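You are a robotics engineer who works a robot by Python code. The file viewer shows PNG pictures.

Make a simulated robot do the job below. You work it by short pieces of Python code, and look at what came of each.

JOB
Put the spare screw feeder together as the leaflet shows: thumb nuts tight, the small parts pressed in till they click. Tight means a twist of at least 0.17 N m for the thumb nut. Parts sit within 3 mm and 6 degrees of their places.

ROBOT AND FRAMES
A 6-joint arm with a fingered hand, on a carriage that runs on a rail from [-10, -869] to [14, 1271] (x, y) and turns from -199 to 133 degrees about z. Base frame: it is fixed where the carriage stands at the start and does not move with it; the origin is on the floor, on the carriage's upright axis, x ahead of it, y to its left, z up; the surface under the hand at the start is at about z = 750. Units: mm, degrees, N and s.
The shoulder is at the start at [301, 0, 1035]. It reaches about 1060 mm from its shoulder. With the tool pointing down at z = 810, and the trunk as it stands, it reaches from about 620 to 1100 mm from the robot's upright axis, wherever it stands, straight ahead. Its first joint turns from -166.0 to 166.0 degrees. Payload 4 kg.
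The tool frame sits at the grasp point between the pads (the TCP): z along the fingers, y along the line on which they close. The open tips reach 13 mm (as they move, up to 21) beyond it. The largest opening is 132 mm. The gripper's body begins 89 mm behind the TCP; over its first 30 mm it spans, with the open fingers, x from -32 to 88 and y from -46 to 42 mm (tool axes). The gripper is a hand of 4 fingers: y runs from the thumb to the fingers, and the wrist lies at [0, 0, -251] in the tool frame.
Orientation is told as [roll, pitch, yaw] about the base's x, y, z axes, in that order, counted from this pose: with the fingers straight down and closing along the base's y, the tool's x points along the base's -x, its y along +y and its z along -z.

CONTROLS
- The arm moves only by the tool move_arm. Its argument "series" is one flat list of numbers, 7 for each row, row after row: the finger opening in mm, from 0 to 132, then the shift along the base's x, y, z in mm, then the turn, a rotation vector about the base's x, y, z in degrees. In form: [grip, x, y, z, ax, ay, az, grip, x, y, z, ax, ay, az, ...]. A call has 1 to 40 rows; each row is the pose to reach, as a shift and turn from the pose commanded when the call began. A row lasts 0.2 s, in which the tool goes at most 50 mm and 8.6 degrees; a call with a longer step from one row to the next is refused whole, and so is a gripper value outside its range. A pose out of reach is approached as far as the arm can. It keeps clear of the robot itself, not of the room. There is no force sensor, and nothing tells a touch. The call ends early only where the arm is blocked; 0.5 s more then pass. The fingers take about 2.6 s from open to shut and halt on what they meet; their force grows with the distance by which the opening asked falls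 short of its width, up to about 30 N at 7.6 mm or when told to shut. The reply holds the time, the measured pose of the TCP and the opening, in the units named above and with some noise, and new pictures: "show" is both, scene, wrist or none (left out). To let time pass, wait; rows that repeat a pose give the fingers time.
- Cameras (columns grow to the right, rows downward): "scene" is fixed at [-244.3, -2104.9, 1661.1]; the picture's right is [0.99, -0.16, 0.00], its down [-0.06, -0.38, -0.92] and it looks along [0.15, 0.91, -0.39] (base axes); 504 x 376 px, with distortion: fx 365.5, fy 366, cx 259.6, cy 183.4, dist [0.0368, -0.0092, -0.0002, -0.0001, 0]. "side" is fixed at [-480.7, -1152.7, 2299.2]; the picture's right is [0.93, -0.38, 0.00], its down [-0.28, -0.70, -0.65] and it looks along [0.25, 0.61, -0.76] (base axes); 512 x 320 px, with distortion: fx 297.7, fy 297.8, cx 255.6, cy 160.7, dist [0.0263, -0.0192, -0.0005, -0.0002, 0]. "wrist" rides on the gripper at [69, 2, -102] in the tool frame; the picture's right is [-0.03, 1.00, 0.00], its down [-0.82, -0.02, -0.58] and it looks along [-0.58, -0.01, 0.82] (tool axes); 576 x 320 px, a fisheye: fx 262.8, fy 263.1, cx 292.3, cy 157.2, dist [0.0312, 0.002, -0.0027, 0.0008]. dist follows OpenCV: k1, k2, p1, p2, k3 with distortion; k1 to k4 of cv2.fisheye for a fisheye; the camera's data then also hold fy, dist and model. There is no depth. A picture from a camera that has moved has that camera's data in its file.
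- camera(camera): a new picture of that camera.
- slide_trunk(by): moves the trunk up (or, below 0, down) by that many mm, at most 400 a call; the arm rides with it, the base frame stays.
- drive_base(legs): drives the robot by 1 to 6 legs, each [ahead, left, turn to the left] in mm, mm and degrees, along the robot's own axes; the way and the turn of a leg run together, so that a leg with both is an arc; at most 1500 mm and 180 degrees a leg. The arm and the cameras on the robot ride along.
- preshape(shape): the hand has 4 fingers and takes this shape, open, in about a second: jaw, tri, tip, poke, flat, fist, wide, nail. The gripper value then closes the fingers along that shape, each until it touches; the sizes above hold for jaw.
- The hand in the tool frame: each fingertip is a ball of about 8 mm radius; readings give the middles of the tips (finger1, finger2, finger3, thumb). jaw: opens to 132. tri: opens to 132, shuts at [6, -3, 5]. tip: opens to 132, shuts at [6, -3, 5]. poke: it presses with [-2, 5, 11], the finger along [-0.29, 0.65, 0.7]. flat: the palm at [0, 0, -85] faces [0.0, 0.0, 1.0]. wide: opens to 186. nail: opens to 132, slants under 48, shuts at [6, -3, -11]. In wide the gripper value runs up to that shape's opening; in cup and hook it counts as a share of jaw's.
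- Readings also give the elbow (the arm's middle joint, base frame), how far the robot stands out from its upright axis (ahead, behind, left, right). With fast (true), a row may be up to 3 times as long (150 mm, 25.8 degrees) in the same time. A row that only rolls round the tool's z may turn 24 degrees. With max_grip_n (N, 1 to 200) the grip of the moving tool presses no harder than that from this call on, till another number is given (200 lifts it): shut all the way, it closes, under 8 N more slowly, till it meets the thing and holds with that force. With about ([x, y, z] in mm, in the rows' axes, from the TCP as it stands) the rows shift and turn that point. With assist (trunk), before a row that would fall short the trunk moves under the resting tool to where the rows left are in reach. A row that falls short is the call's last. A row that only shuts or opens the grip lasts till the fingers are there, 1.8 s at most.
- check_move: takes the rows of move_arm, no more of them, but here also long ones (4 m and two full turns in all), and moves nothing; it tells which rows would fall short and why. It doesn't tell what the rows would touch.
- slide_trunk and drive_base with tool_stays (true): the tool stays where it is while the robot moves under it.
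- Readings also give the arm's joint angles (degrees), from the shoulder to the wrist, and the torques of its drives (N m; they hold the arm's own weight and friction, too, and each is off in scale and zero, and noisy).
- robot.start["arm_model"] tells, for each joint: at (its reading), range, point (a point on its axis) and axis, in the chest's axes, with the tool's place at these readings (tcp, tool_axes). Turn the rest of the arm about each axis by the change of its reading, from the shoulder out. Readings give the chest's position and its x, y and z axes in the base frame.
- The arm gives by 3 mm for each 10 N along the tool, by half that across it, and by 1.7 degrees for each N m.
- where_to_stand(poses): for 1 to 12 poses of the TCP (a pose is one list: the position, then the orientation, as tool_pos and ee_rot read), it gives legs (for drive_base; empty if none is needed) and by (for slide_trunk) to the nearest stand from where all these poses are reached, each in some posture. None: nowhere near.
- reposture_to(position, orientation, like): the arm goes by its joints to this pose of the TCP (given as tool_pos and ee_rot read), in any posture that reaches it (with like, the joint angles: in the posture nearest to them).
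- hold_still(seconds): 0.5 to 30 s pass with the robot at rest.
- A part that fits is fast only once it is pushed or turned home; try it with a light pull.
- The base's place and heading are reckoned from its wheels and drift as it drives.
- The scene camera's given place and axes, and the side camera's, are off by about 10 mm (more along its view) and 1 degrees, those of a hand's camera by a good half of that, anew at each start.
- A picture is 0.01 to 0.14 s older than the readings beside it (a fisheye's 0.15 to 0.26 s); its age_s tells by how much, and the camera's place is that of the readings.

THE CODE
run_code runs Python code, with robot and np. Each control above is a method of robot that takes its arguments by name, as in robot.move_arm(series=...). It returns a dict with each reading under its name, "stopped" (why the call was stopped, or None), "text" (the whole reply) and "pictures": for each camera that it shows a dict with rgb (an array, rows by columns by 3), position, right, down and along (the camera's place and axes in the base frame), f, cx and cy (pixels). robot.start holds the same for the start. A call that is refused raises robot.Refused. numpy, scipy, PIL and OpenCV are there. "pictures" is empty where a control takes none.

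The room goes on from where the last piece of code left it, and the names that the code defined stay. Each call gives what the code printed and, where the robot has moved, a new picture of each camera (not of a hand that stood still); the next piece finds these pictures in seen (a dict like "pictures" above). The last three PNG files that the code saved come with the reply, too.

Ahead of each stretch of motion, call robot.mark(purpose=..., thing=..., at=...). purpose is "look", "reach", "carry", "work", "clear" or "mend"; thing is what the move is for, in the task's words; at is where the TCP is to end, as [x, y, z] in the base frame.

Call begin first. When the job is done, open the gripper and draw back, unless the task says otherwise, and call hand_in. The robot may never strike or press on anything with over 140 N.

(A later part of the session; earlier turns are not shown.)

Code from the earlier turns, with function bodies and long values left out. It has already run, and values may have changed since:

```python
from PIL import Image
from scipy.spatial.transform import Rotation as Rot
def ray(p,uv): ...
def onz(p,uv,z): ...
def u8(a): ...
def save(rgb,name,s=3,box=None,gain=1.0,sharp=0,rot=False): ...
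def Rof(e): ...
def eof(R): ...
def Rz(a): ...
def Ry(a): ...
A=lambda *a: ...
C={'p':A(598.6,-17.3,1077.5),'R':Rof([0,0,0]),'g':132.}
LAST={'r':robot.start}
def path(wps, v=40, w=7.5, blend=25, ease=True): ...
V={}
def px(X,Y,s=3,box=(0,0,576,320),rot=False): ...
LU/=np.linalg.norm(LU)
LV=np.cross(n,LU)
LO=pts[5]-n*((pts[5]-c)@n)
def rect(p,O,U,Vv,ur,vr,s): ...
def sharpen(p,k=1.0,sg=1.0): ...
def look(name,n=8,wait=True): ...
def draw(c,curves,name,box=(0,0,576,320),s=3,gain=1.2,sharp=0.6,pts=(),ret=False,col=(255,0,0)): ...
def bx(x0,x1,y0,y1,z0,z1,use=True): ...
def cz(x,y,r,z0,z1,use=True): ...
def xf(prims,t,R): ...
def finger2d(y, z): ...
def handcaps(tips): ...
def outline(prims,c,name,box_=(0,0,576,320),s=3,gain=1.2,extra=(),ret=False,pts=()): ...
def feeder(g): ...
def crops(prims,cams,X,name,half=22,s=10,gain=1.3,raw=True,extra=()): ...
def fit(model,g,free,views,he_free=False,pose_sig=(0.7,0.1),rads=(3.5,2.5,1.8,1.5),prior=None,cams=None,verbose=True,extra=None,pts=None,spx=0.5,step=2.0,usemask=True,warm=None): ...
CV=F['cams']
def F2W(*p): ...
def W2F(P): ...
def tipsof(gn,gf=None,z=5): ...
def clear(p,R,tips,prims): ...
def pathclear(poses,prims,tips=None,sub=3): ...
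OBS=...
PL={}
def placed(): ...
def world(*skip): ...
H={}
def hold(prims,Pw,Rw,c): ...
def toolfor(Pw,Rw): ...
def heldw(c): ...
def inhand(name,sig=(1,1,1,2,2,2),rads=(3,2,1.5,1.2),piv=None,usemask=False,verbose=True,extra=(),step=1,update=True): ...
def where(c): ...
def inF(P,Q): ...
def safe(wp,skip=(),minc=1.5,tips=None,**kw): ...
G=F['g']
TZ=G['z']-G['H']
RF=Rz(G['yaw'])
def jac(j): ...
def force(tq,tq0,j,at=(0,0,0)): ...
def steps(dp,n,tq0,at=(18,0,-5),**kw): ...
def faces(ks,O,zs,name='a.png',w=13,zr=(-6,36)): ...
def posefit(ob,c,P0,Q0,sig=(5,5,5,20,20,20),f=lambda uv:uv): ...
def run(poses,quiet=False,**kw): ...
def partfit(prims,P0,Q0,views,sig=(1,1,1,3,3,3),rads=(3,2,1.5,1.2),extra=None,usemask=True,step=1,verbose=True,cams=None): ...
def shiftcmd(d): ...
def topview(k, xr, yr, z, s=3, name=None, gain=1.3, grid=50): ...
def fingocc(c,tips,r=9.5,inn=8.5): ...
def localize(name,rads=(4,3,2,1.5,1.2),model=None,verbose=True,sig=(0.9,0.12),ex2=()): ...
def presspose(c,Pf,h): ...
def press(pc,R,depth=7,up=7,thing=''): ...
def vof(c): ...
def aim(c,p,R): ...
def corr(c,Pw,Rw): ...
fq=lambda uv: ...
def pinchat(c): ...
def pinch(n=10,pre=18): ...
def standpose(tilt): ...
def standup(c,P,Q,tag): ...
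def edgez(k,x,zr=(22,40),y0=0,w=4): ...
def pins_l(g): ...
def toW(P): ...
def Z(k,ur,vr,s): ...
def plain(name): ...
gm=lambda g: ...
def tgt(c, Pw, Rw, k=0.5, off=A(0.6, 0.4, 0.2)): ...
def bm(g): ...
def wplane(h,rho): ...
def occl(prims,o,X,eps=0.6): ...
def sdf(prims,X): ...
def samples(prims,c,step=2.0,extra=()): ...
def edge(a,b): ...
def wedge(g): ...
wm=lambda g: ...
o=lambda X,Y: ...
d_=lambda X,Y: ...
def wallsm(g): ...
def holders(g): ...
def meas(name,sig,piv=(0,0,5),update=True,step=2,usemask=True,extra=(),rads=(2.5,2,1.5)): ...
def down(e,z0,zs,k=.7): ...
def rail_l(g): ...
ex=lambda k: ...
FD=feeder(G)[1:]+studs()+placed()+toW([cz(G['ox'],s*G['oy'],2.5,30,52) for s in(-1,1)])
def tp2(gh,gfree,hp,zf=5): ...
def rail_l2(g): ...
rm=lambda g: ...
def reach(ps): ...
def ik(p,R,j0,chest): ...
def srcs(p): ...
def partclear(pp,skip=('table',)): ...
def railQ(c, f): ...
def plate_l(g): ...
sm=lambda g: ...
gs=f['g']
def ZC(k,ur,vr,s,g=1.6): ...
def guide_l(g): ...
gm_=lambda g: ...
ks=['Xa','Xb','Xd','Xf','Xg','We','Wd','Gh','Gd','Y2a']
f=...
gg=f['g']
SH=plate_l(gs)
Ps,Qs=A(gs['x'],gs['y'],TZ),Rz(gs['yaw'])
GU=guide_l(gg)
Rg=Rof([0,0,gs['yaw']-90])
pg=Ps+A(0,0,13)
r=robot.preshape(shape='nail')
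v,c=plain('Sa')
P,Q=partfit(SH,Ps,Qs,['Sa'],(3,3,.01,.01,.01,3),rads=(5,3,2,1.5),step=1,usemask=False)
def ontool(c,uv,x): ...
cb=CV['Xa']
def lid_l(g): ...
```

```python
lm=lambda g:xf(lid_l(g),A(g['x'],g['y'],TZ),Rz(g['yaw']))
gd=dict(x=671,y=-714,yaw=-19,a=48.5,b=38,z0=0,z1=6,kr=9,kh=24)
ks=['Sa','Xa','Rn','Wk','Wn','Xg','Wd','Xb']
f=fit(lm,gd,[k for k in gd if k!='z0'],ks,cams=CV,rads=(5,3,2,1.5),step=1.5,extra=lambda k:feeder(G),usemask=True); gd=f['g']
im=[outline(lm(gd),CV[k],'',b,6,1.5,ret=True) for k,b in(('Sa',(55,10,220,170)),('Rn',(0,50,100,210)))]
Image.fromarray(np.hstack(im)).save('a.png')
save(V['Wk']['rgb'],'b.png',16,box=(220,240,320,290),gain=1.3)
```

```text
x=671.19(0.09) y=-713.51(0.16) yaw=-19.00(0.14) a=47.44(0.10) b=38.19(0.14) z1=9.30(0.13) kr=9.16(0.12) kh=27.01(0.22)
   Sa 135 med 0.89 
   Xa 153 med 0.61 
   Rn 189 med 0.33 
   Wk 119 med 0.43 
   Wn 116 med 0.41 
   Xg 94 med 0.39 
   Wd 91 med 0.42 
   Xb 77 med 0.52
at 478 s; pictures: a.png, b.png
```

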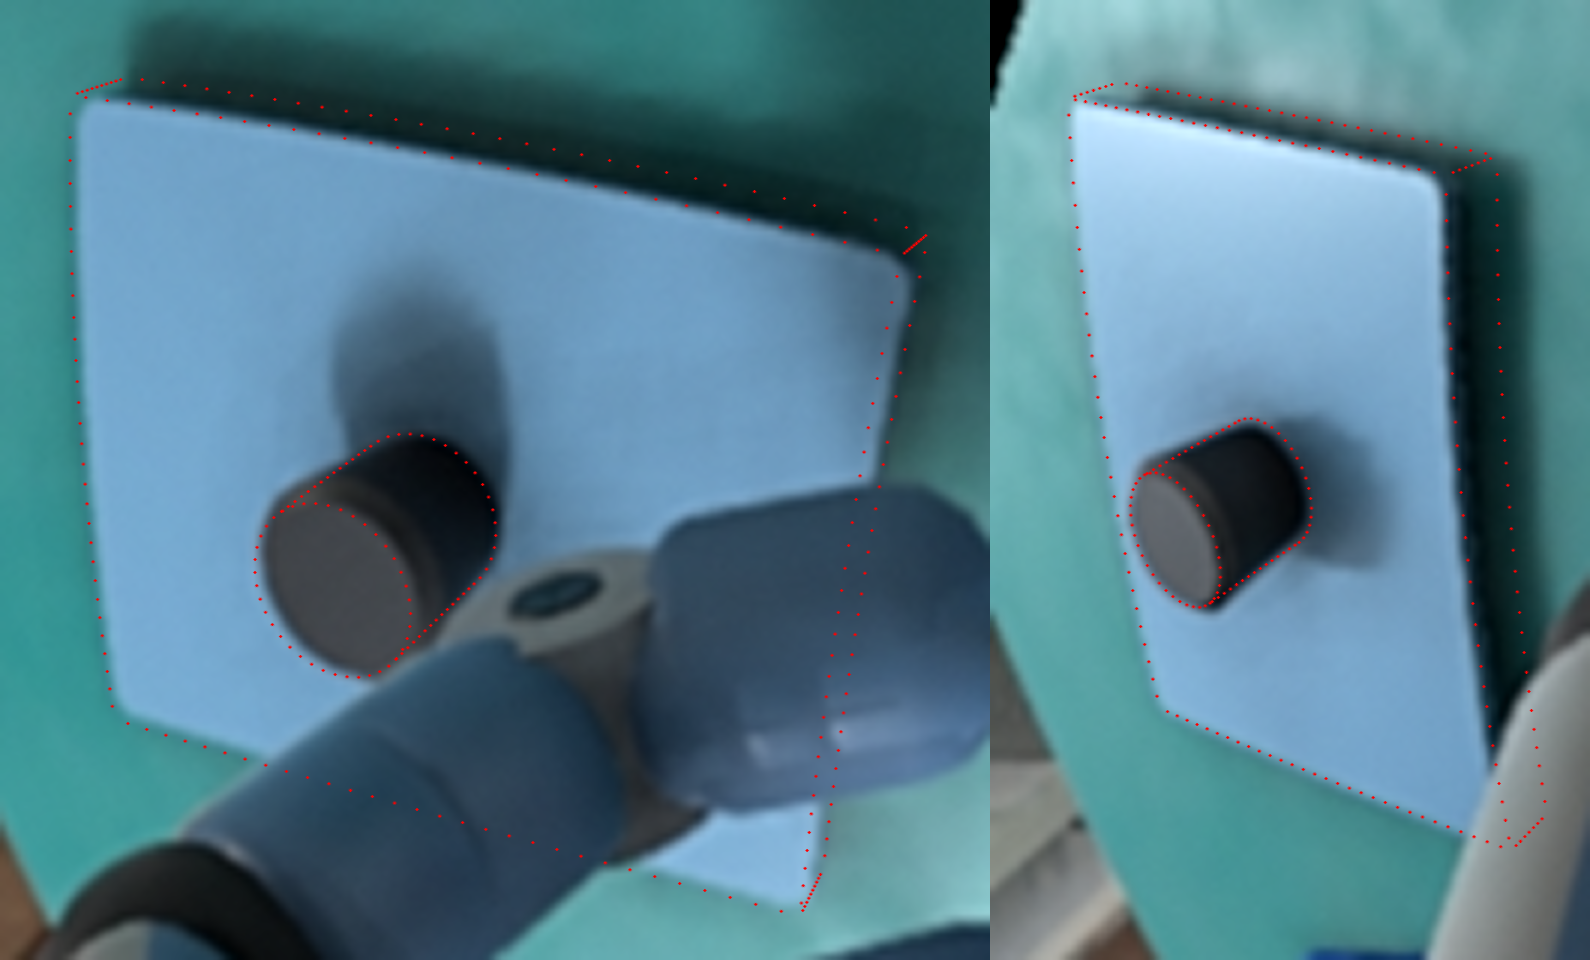

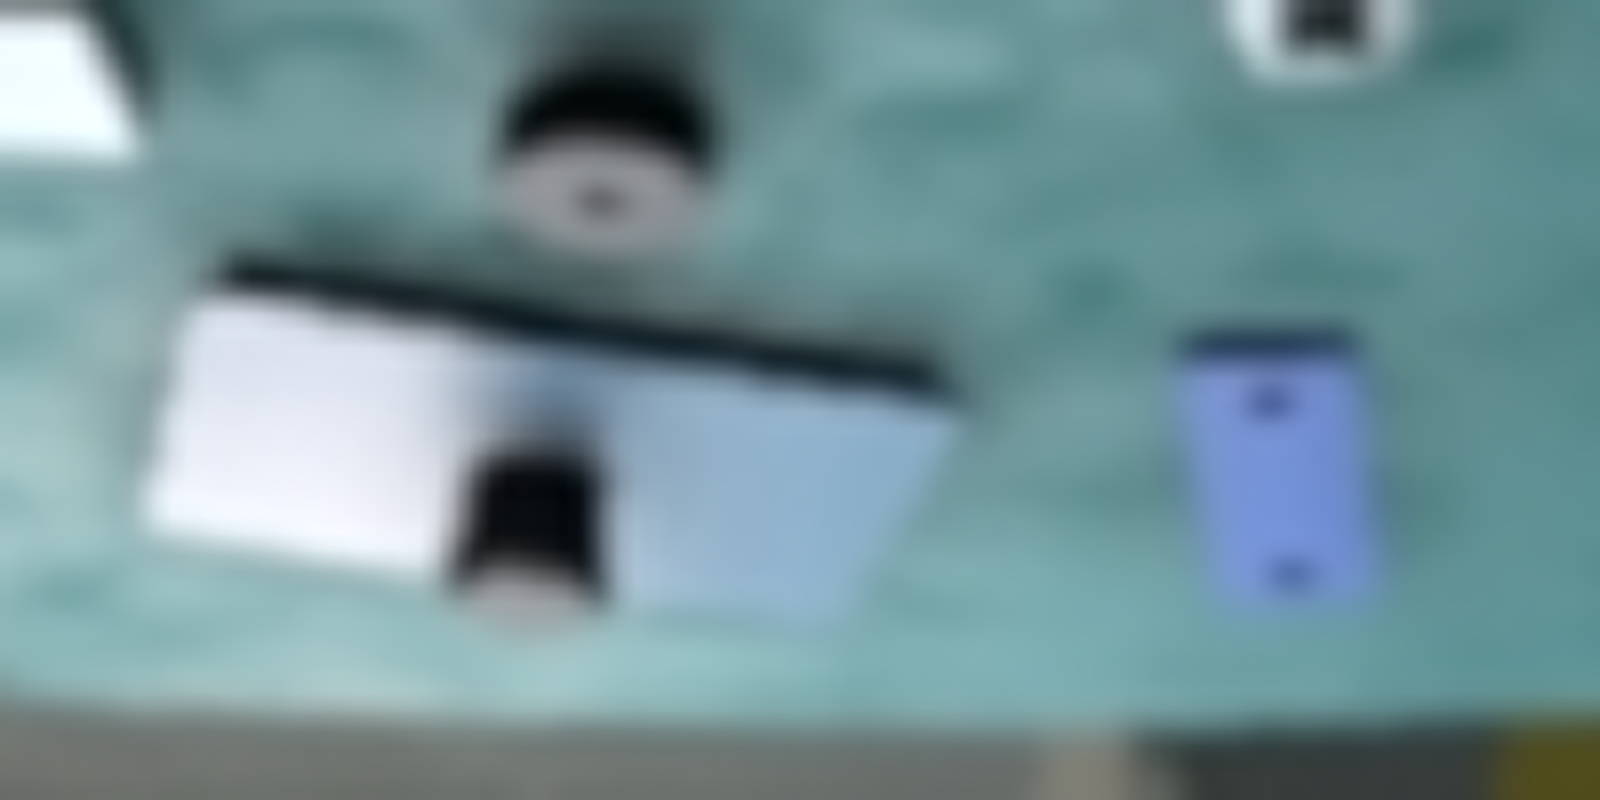

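```python
LID=lid_l(gd); OBS['lid']=lm(gd); Ps,Qs=P,Q
_handcaps0=handcaps
def handcaps(tips):
    if tips[0][2]>-6: return _handcaps0(tips)
    out=[]
    for t,sg in zip(tips,(1,1,-1,-1)):
        x=18*np.sign(t[0]); y=sg*t[1]; K=A(y+18,t[2]-3); B=A(28,-90); d=K-B; L=np.linalg.norm(d); a=(51**2-38.3**2+L*L)/(2*L); h=np.sqrt(max(51**2-a*a,0)); M=B+d/L*a+A(d[1],-d[0])/L*h
        P3=[A(x,sg*p[0],p[1]) for p in(B,M,K,A(y,t[2]))]; out+=[(P3[0],P3[1],11),(P3[1],P3[2],9.3),(P3[2],P3[3],8.3)]
    return out
nt=lambda g:tipsof(g,z=-10.7)
print(handcaps(nt(37))[1])
Rg=Rof([0,0,gs['yaw']-90]); pl=Ps+Qs@A(2,-19.5,-2.7)
for dx,dy in((0,0),(10,0),(10,10),(10,19.5)): print(clear(pl+Qs@A(dx,dy,0),Rg,nt(30),OBS['lid'])[0])
p,Rc=aim(c,pl+A(0,0,7),Rg)
run([(p+A(0,4,20),Rc,33),(p+A(0,0,7),Rc,30),(p,Rc,30)],quiet=True)
v,c=plain('Sb'); print(v['tips'],v['gw']); TQ=v['tq']
P,Q=partfit(SH,Ps,Qs,['Sb'],(2,2,2,.01,.01,2),rads=(3,2,1.5),step=1,usemask=False); print(P,(c['tp']-P)@Q)
outline(xf(SH,P,Q)+OBS['lid'],c,'a.png',(0,0,576,320),3,1.3)
```

```text
(array([ 18.  ,  58.7 , -49.27]), array([ 18. ,  44.5, -13.7]), 9.3)
2.9702036768292377
11.52866553744964
8.391659822960108
5.288258243454861
[[17.6, 22.4, -11.1], [-18.8, 23.2, -11.2], [-18.6, -23.3, -11.4], [18.3, -23.1, -10.3]] 28.8
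tx=-0.33(0.05) ty=0.15(0.19) tz=1.31(0.26) ax=-0.00(0.01) ay=-0.00(0.01) az=-0.04(0.11)
   Sb 145 med 0.16 
[ 766.77 -729.97  751.41] [  2.73 -21.34   2.27]
at 480 s; pictures: scene, wrist, side, a.png
```

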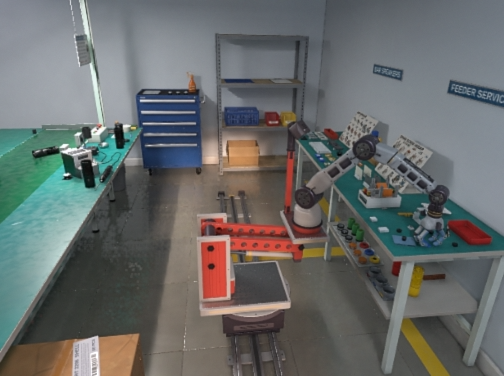

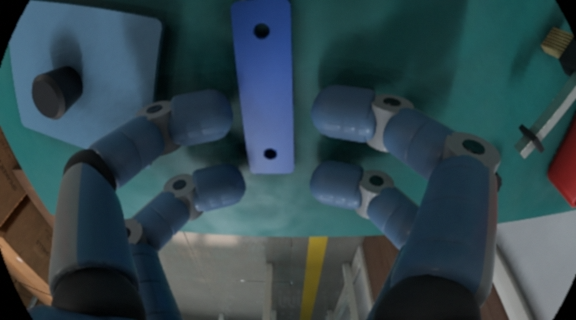

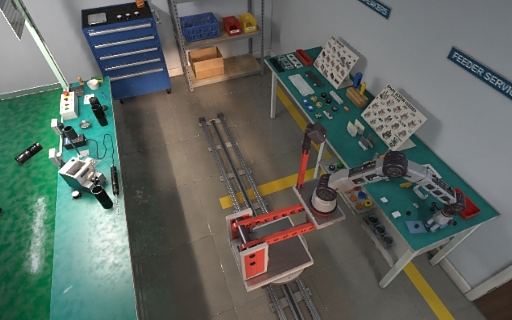

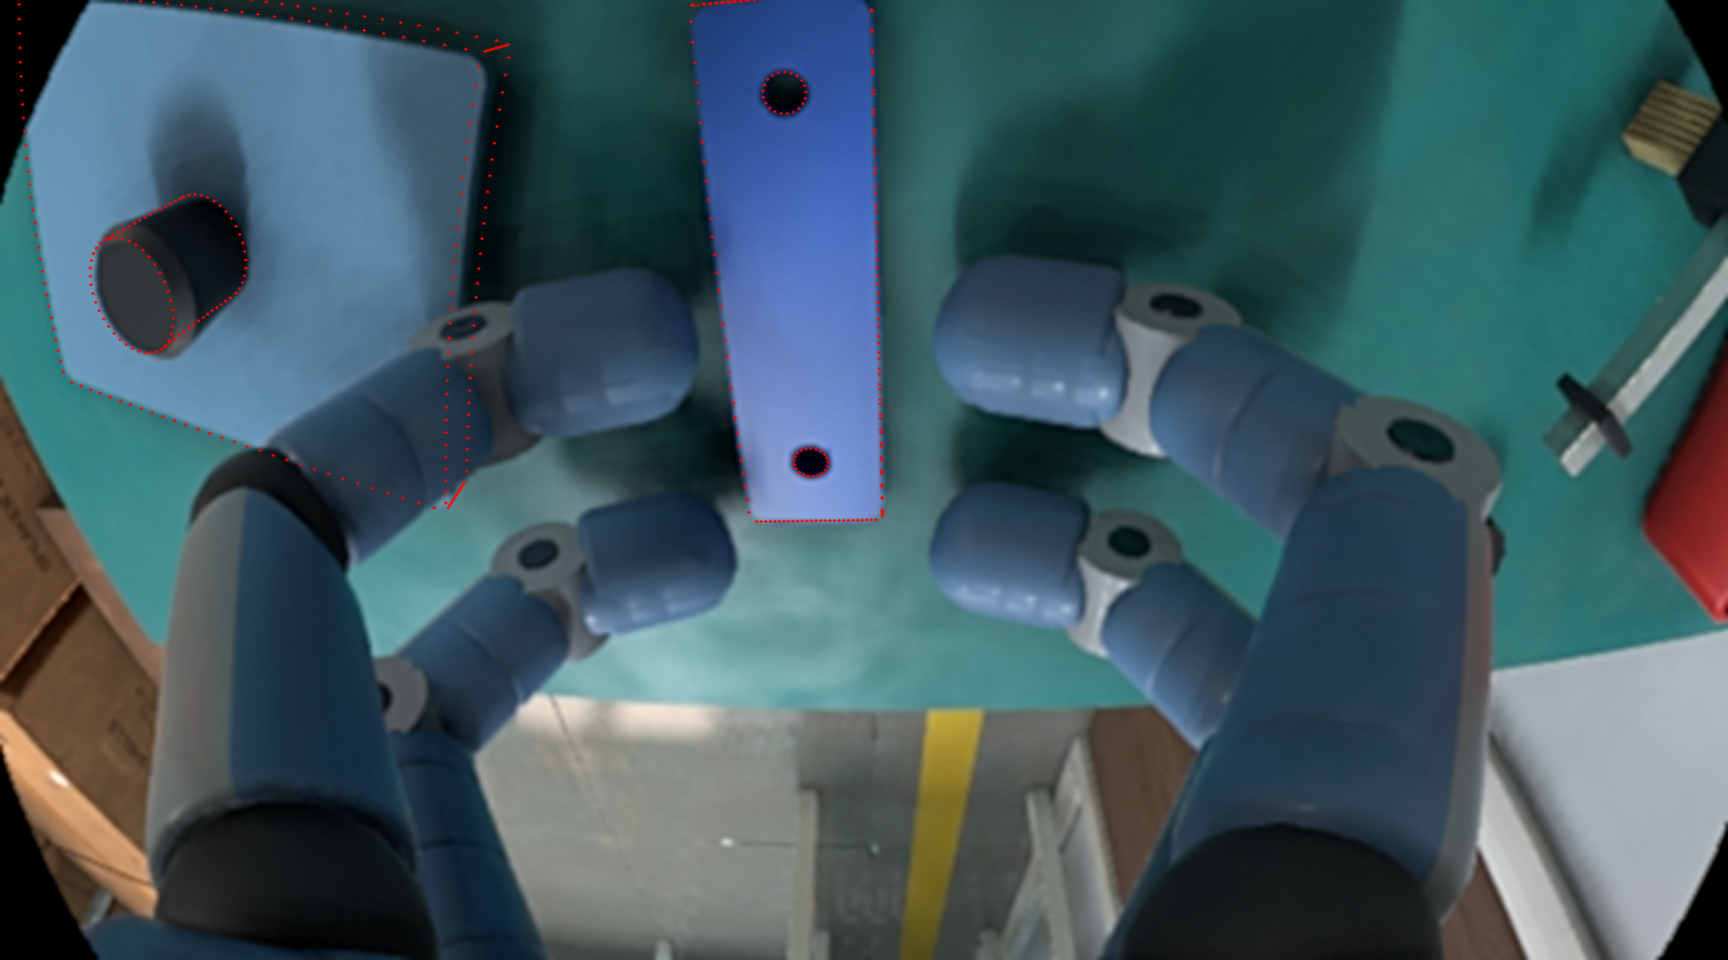

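```python
gs['t']=3.8; SH=plate_l(gs)
p0=C['p']+A(0,0,TZ-2.2-c['tp'][2]); Rc=C['R']; robot.mark(purpose='reach',thing='shim',at=list(p0+Qs@A(7.5,21.3,0)))
r=run([(p0+Qs@A(*d),Rc,30) for d in((0,2,2),(1,4,0),(5,6,0),(10,6.5,0),(13.5,6.5,0))],quiet=True); print(force(r['joint torques'],TQ,r['joint angles']))
r=run([(p0+Qs@A(*d),Rc,30) for d in((10,9,.5),(8,16,1),(7.5,21.3,1))],quiet=True)
v,c=plain('Sc'); print(force(v['tq'],TQ,v['j']))
P,Q=partfit(SH,A(P[0],P[1],TZ)+Qs@A(10,0,0),Qs,['Sc'],(5,5,1,.01,.01,5),rads=(10,7,5,3,2,1.5),step=1,usemask=False); print(P,eof(Q@np.diag([-1,1,-1.])),(c['tp']-P)@Q)
outline(xf(SH,P,Q)+OBS['lid'],c,'a.png',(0,0,576,320),3,1.3)
```

```text
[-0.48 -0.24  0.42]
[-0.    0.12  0.83]
tx=-1.61(0.06) ty=0.73(0.14) tz=0.42(0.21) ax=-0.00(0.01) ay=-0.00(0.01) az=0.64(0.13)
   Sc 160 med 0.26 
[ 775.16 -728.97  750.52] [-0.  -0.   2.2] [ 1.2   0.02 -0.3 ]
at 482 s; pictures: scene, wrist, side, a.png
```

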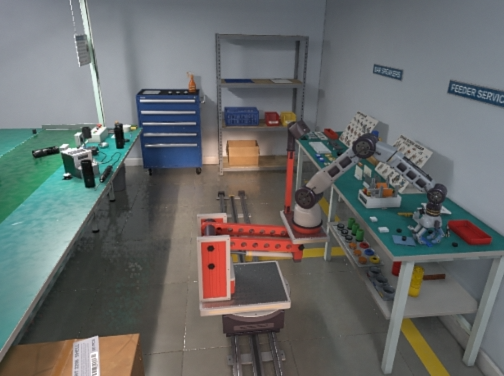

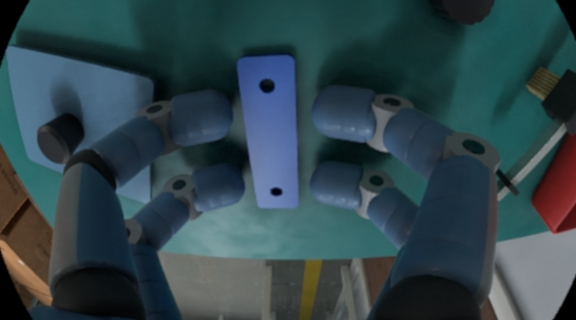

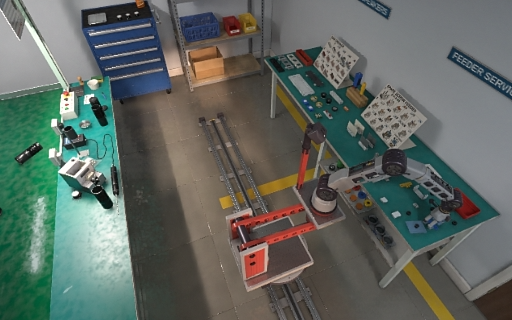

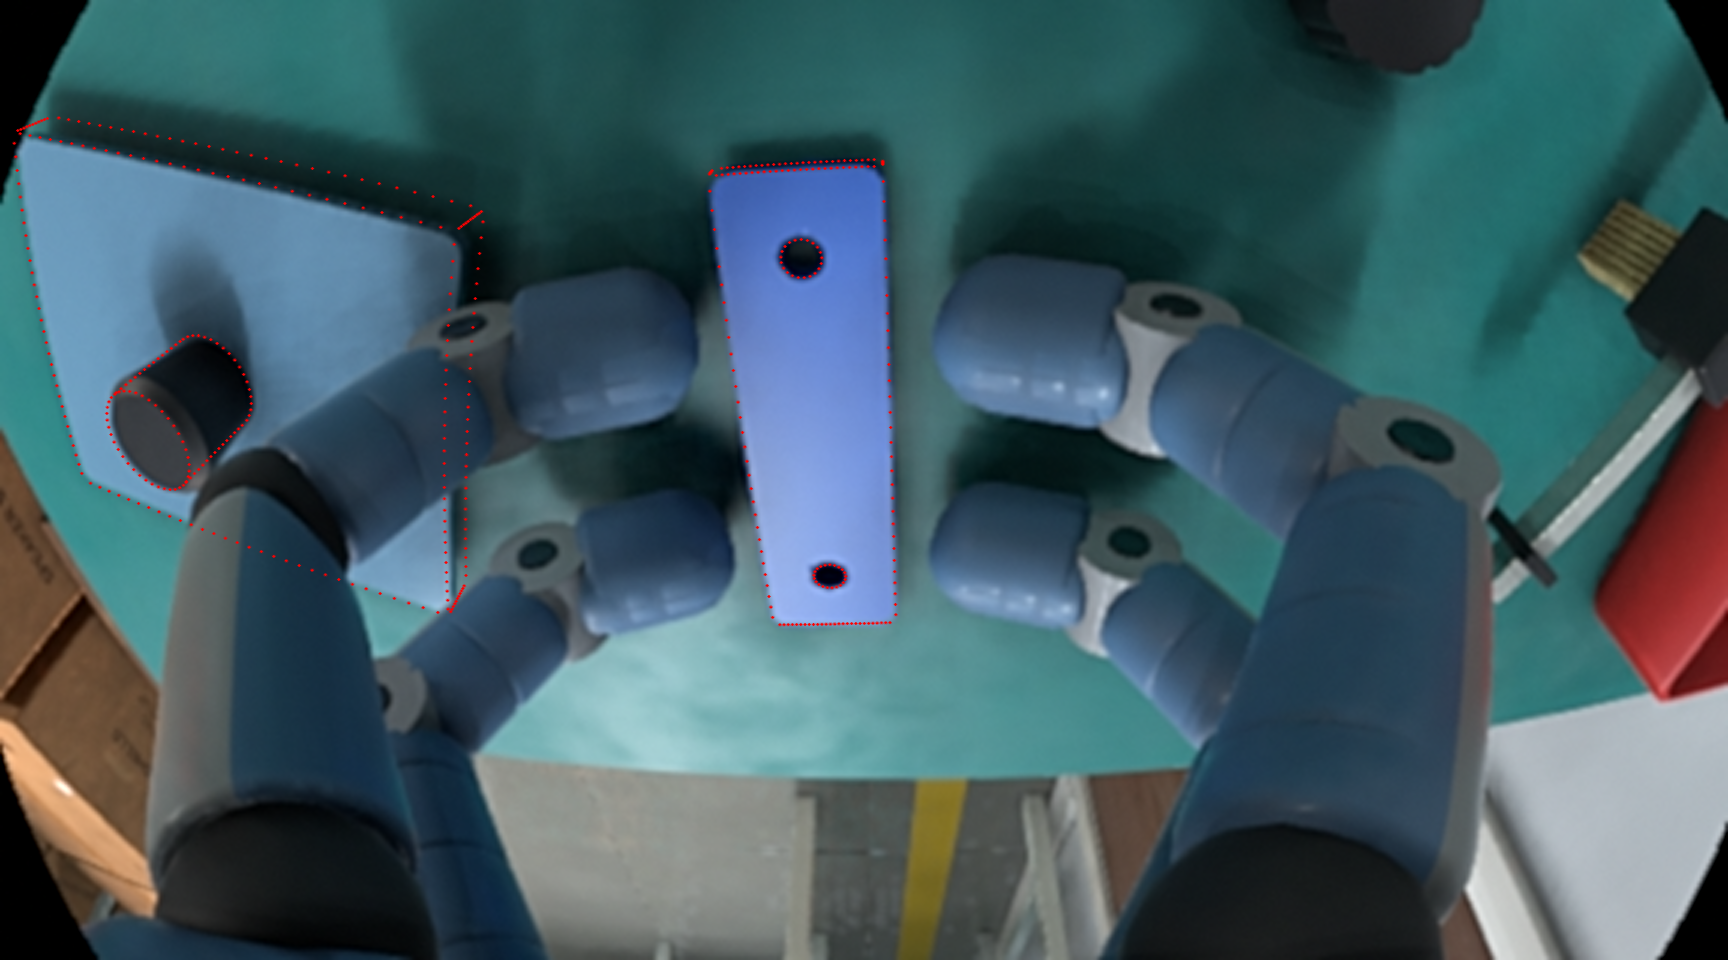

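```python
Ps,Qs=A(P[0],P[1],TZ),Q; OBS['shim']=xf(SH[:1],Ps,Qs); TQ=v['tq']
Rc=Rz(.6)@C['R']; r=run([(C['p']+Qs@A(-.7,0,-3.8),Rc,30)],quiet=True)
v,c=plain('Sd'); print(force(v['tq'],TQ,v['j']),c['tp']-v['cp'],c['tp'][2]-TZ,v['tips'])
P,Q=partfit(SH,Ps,Qs,['Sd'],(2,2,2,.01,.01,2),rads=(3,2,1.5),step=1,usemask=False); print(P,(c['tp']-P)@Q)
```

```text
[0.2  0.2  1.01] [-0.13  1.67  0.38] -2.7362265535314236 [[17.6, 22.4, -11.1], [-18.8, 23.2, -11.2], [-18.6, -23.3, -11.4], [18.3, -23.1, -10.3]]
tx=0.07(0.05) ty=0.45(0.11) tz=0.91(0.19) ax=-0.00(0.01) ay=-0.00(0.01) az=0.10(0.13)
   Sd 142 med 0.19 
[ 775.23 -728.52  751.01] [ 0.24 -0.15 -3.65]
at 483 s; pictures: scene, wrist, side
```

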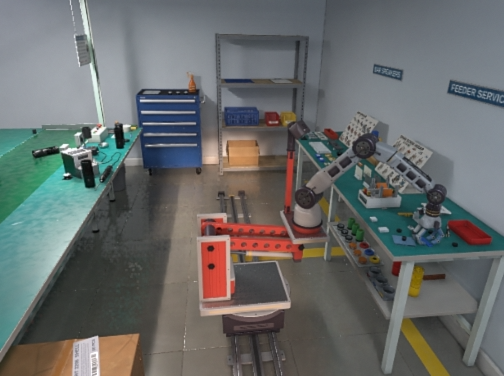

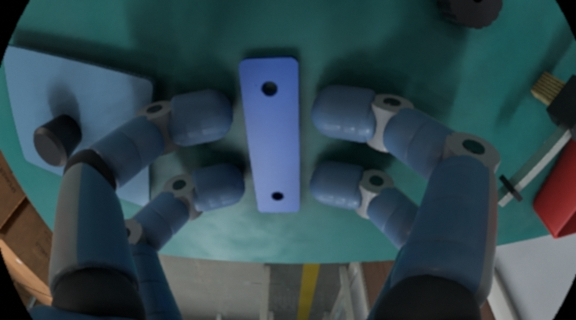

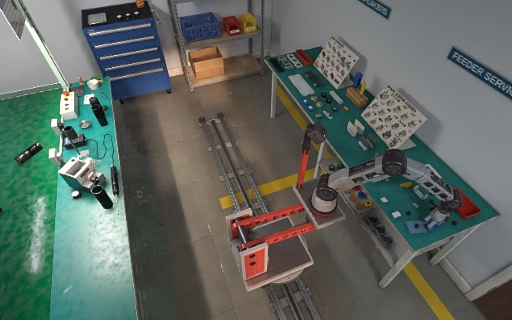

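```python
p=C['p']-A(0,0,1); Rc=C['R']
run([(p,Rc,30)],quiet=True)
r=run([(p,Rc,0)],quiet=True,max_grip_n=5); print(r['fingertips'],r['grip_width'],force(r['joint torques'],TQ,r['joint angles']))
robot.mark(purpose='carry',thing='shim',at=list(F2W(G['ox'],0,30)))
r=run([(p+A(0,0,z),Rc,0) for z in(6,14,22)],quiet=True)
v,c=plain('Se'); print(v['tips'],v['gw'])
H.update(prims=SH,t=(A(0,0,-3.3)),R=c['tR'].T@Qs)
P1,Q1=inhand('Se',sig=(2,2,3,4,4,3),rads=(6,4,3,2,1.5),step=1,extra=fingocc(c,v['tips'])); print(H['t'],P1,Rot.from_matrix(Q1).as_euler('xyz',degrees=True))
outline(heldw(c),c,'a.png',(130,20,430,260),5,1.3)
```

```text
[[17.6, 16.8, -10.9], [-18.0, 17.1, -10.7], [-17.7, -16.9, -10.7], [18.5, -17.1, -11.3]] 20.9 [ 0.16 -0.33  2.33]
[[18.4, 15.6, -12.0], [-18.0, 15.4, -11.1], [-18.4, -15.4, -10.3], [17.6, -17.2, -12.3]] 18.1
tx=-0.81(0.35) ty=-0.04(0.11) tz=2.25(0.70) ax=-1.08(1.38) ay=-0.78(0.68) az=-1.24(0.19)
   Se 128 med 0.5 
[-0.81 -0.04 -1.05] [ 775.9  -730.46  768.39] [-0.78 -1.07  3.45]
at 486 s; pictures: scene, wrist, side, a.png
```

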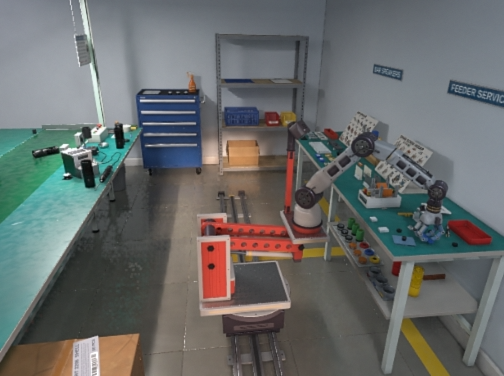

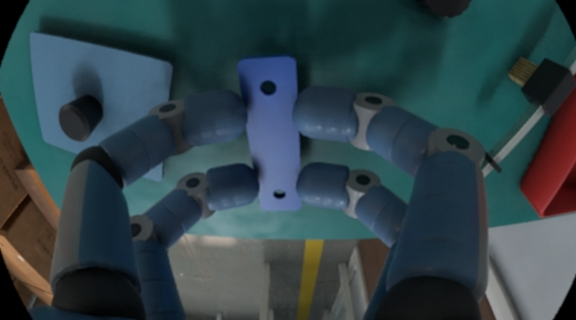

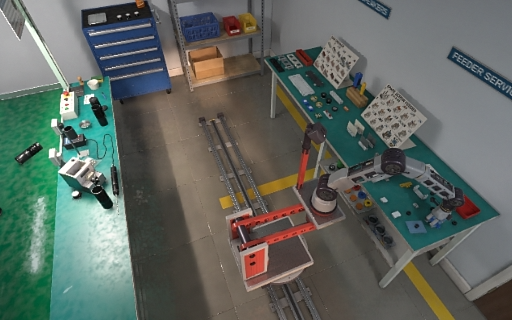

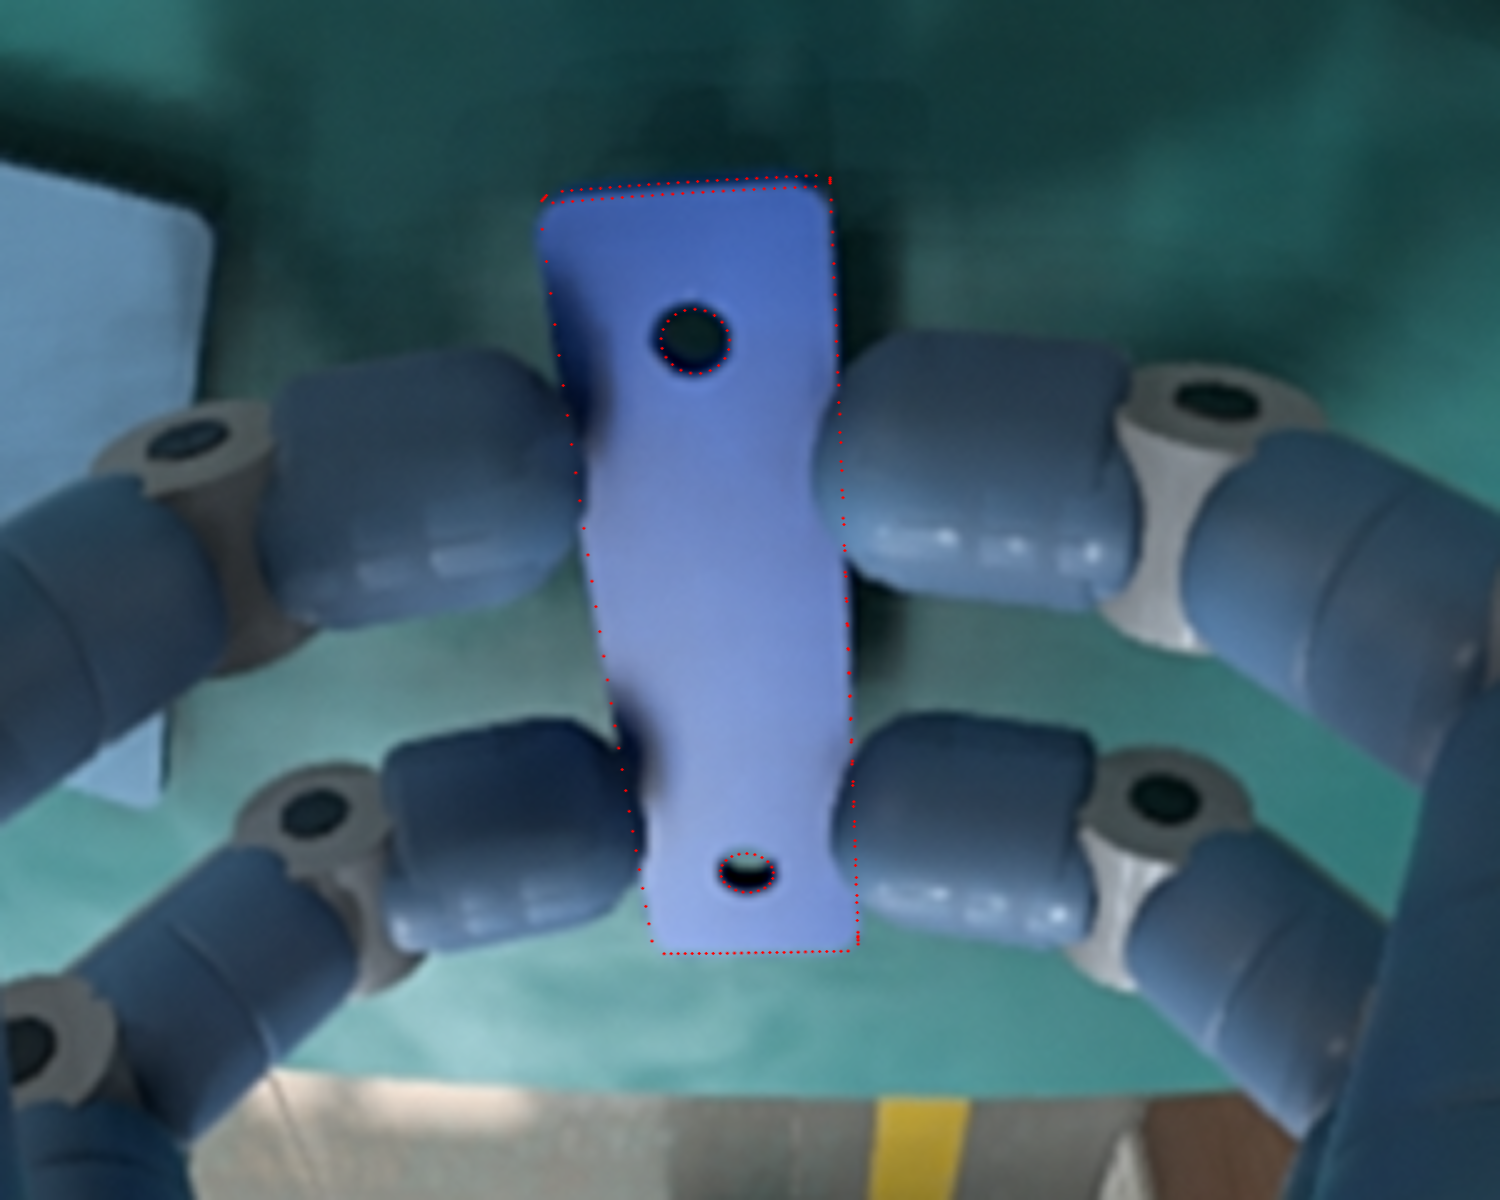

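```python
gs['hr']=2.85; SH=plate_l(gs); SH[0]=SH[0][:4]+('top',)
H.update(prims=SH,t=A(-.2,0,-3.8))
P1,Q1=inhand('Se',sig=(1,1,2,3,3,2),rads=(2.5,2,1.5,1.2),step=1,extra=fingocc(c,v['tips'],inn=7)); print(H['t'],Rot.from_matrix(Q1).as_euler('xyz',degrees=True))
tp_=v['tips']; OBS.pop('shim')
STUD=toW([cz(G['ox'],s*G['oy'],2.4,30,51.5) for s in(-1,1)])
Pw,Qw=F2W(G['ox'],0,30.15),RF; pt,Rt=toolfor(Pw+A(0,0,26),Qw); print(pt,eof(Rt))
for dz in(0,2,4,6): p_,R_=toolfor(Pw+A(0,0,dz),Qw); print(dz,clear(p_,R_,tp_,FD+PL['rail']),clear(p_,R_,nt(27),FD+PL['rail'])[0])
wp=[(C['p']+A(0,0,40),None,None),(A(720,-520,905),None,None),(pt+A(-3,-70,55),Rt,None),(pt+A(0,-6,52),Rt,None),(pt+A(0,-1.5,14),Rt,None)]
pp=path(wp,v=30); print(pathclear(pp,world(),tp_),partclear(pp))
```

```text
tx=0.42(0.31) ty=0.07(0.17) tz=1.10(0.59) ax=-0.49(2.01) ay=0.82(0.80) az=-0.19(0.21)
   Se 68 med 0.16 
[ 0.22  0.07 -2.7 ] [ 0.03 -1.58  3.62]
[ 690.26 -297.06  863.54] [ -1.82  -0.04 -92.16]
0 (np.float64(1.1000133290732421), np.int64(42), array([ 18. ,  33.6, -15. ])) -1.244919442052037
2 (np.float64(1.5156492621390605), np.int64(41), array([-18. ,  33.4, -14.1])) 0.47846593652989355
4 (np.float64(2.7853676203055606), np.int64(41), array([-18. ,  33.4, -14.1])) 2.201851315111824
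6 (np.float64(4.508752998887491), np.int64(41), array([-18. ,  33.4, -14.1])) 3.9252366936937513
(np.float64(19.9), 'row', 19, 'of', 20, 'prim', array([ 722., -348.,  845.]), 'hand', array([-18.,  33., -14.])) [38, 51, 66, 74, 78, 89, 102, 114, 127, 129, 103, 74, 47, 26, 24, 26, 25, 17, 12, 11]
at 486 s; pictures: none, as the robot has not moved
```

```python
Rt=Rof([0,0,-92.2]); pt=Pw+A(0,0,26)-Rt@H['t']
safe([(C['p']+A(0,0,40),None,None),(A(720,-520,905),None,None),(pt+A(-3,-70,55),Rt,None),(pt+A(0,-6,52),Rt,None),(pt+A(0,-2,14),Rt,None)],tips=tp_,v=30,quiet=True)
v=look('Sf'); c=localize('Sf'); P1,Q1=inhand('Sf',sig=(1,1,1.5,2,2,2),rads=(3,2,1.5,1.2),step=1,extra=fingocc(c,v['tips'],inn=7)); f=inF(P1,Q1); print(f,H['t'],v['tips']); TQ=v['tq']
outline(feeder(G)+heldw(c)+STUD+placed(),c,'a.png',(0,0,576,320),3,1.3)
```

```text
clear (np.float64(19.8), 'row', 19, 'of', 20, 'prim', array([ 722., -348.,  845.]), 'hand', array([-18.,  33., -14.]))
 part clear by row [38, 51, 68, 74, 78, 89, 102, 114, 127, 130, 103, 74, 47, 26, 27, 26, 26, 17, 13, 10]
Sf tool-cmd [-0.55  0.43 -1.05] [-0.04 -0.25 -0.3 ] tool-mean [-0.77 -0.55  0.29] [-0.02 -0.   -0.05]
tx=-0.01(0.29) ty=-0.05(0.13) tz=0.17(0.55) ax=-0.40(1.23) ay=-0.03(0.50) az=-0.01(0.19)
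   Sf 93 med 0.19 
(array([45.5 , -1.58, 68.93]), array([-0.07, -2.48, -0.33])) [ 0.21  0.02 -2.53] [[18.6, 15.4, -11.5], [-17.5, 15.6, -11.1], [-18.4, -15.4, -10.3], [18.7, -16.2, -11.0]]
at 491 s; pictures: scene, wrist, side, a.png
```

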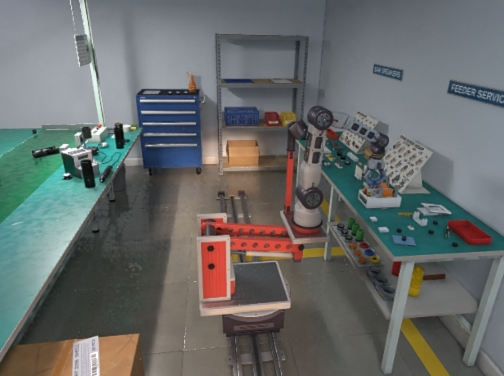

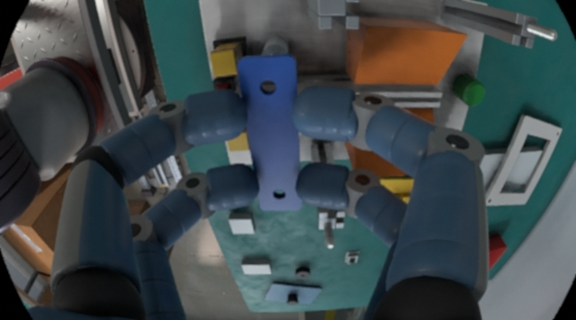

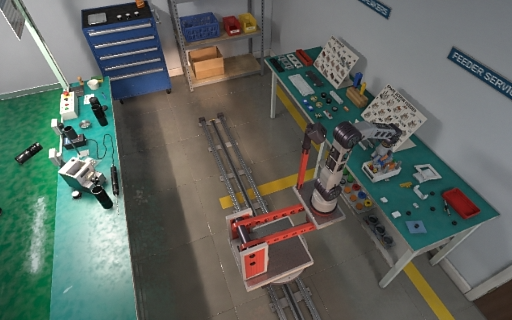

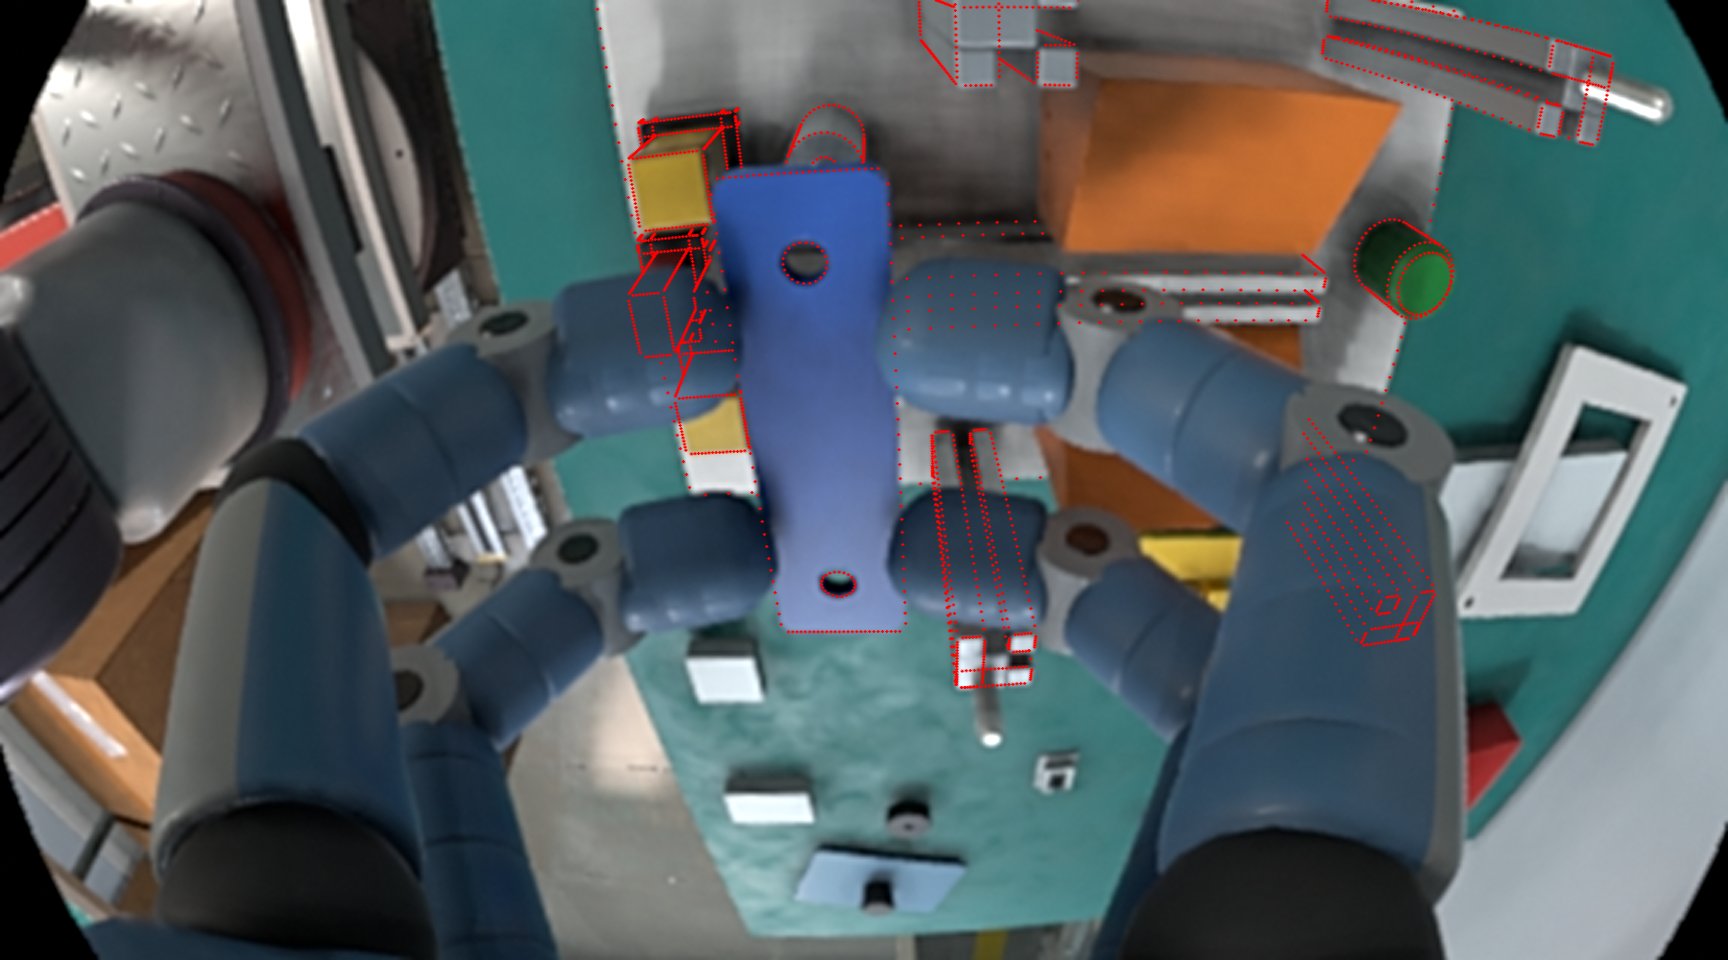

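```python
def studm(g): return toW([cz(g['ox'],s*g['oy'],g['r'],31,g['h'],'nobot') for s in(-1,1)]+[cz(g['ax'],-g['ay'],g['r'],71,g['h2'],'nobot'),cz(g['bx'],g['ay'],g['r'],71,g['h2'],'nobot')])
gt=dict(ox=46.08,oy=28.05,r=2.4,h=51,ax=70.3,bx=166,ay=58,h2=87)
f_=fit(studm,gt,list(gt),['Xa','Xb','Gd','Gh','Rv','Yg','Wk','Wl','Wd','We','Xd','Sf'],cams=CV,rads=(2,1.5,1.2),step=1,extra=lambda k:feeder(G)+(heldw(CV[k]) if k=='Sf' else [])); gt=f_['g']
crops(studm(gt),[CV[k] for k in('Xa','Gd','Rv')],F2W(46,-28,42),'b.png',half=24,s=9)
OFF=A(0,1.,-.7)
Qt=RF@Ry(f[1][1]); p,Rc=tgt(c,F2W(G['ox'],0,54.5),Qt,off=OFF)
safe([(p,Rc,None)],tips=tp_,v=15,quiet=True)
v=look('Sg'); c=localize('Sg'); P1,Q1=inhand('Sg',sig=(.5,.5,1,1,1,1),rads=(2,1.5,1.2),step=1,extra=fingocc(c,v['tips'],inn=7)); f=inF(P1,Q1); print(f,H['t']); TQ=v['tq']
im=[draw(c,[],'',(240,55,300,115),12,1.5,ret=True),outline(heldw(c),c,'',(240,55,300,115),12,1.5,ret=True,pts=[F2W(G['ox'],G['oy'],52)])]; Image.fromarray(np.hstack(im)).save('a.png')
```

```text
ox=45.72(0.07) oy=28.07(0.05) r=2.45(0.02) h=50.28(0.15) ax=70.55(0.06) bx=165.85(0.06) ay=57.78(0.04) h2=86.31(0.12)
   Xa 83 med 0.23 
   Xb 4 med 0.48 
   Gd 135 med 0.38 
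   Gh 142 med 0.52 
   Rv 66 med 0.24 
   Yg 65 med 0.22 
   Wk 137 med 0.48 
   Wl 78 med 0.38 
   Wd 66 med 0.65 
   We 91 med 0.5 
   Xd 88 med 0.42 
   Sf 55 med 0.31 
clear (np.float64(12.1), 'row', 1, 'of', 2, 'prim', array([ 690., -325.,  851.]), 'hand', array([-18., -15., -10.]))
 part clear by row [10, 8]
Sg tool-cmd [-0.51  1.1  -0.42] [-0.04 -0.23 -0.21] tool-mean [-0.55 -0.45 -0.75] [ 0.   -0.01 -0.08]
tx=-0.03(0.23) ty=-0.01(0.11) tz=0.10(0.43) ax=-0.16(0.84) ay=-0.03(0.40) az=0.03(0.19)
   Sg 91 med 0.16 
(array([45.84,  0.34, 54.86]), array([-0.03, -2.61,  0.07])) [ 0.17  0.01 -2.44]
at 492 s; pictures: scene, wrist, side, b.png, a.png
```

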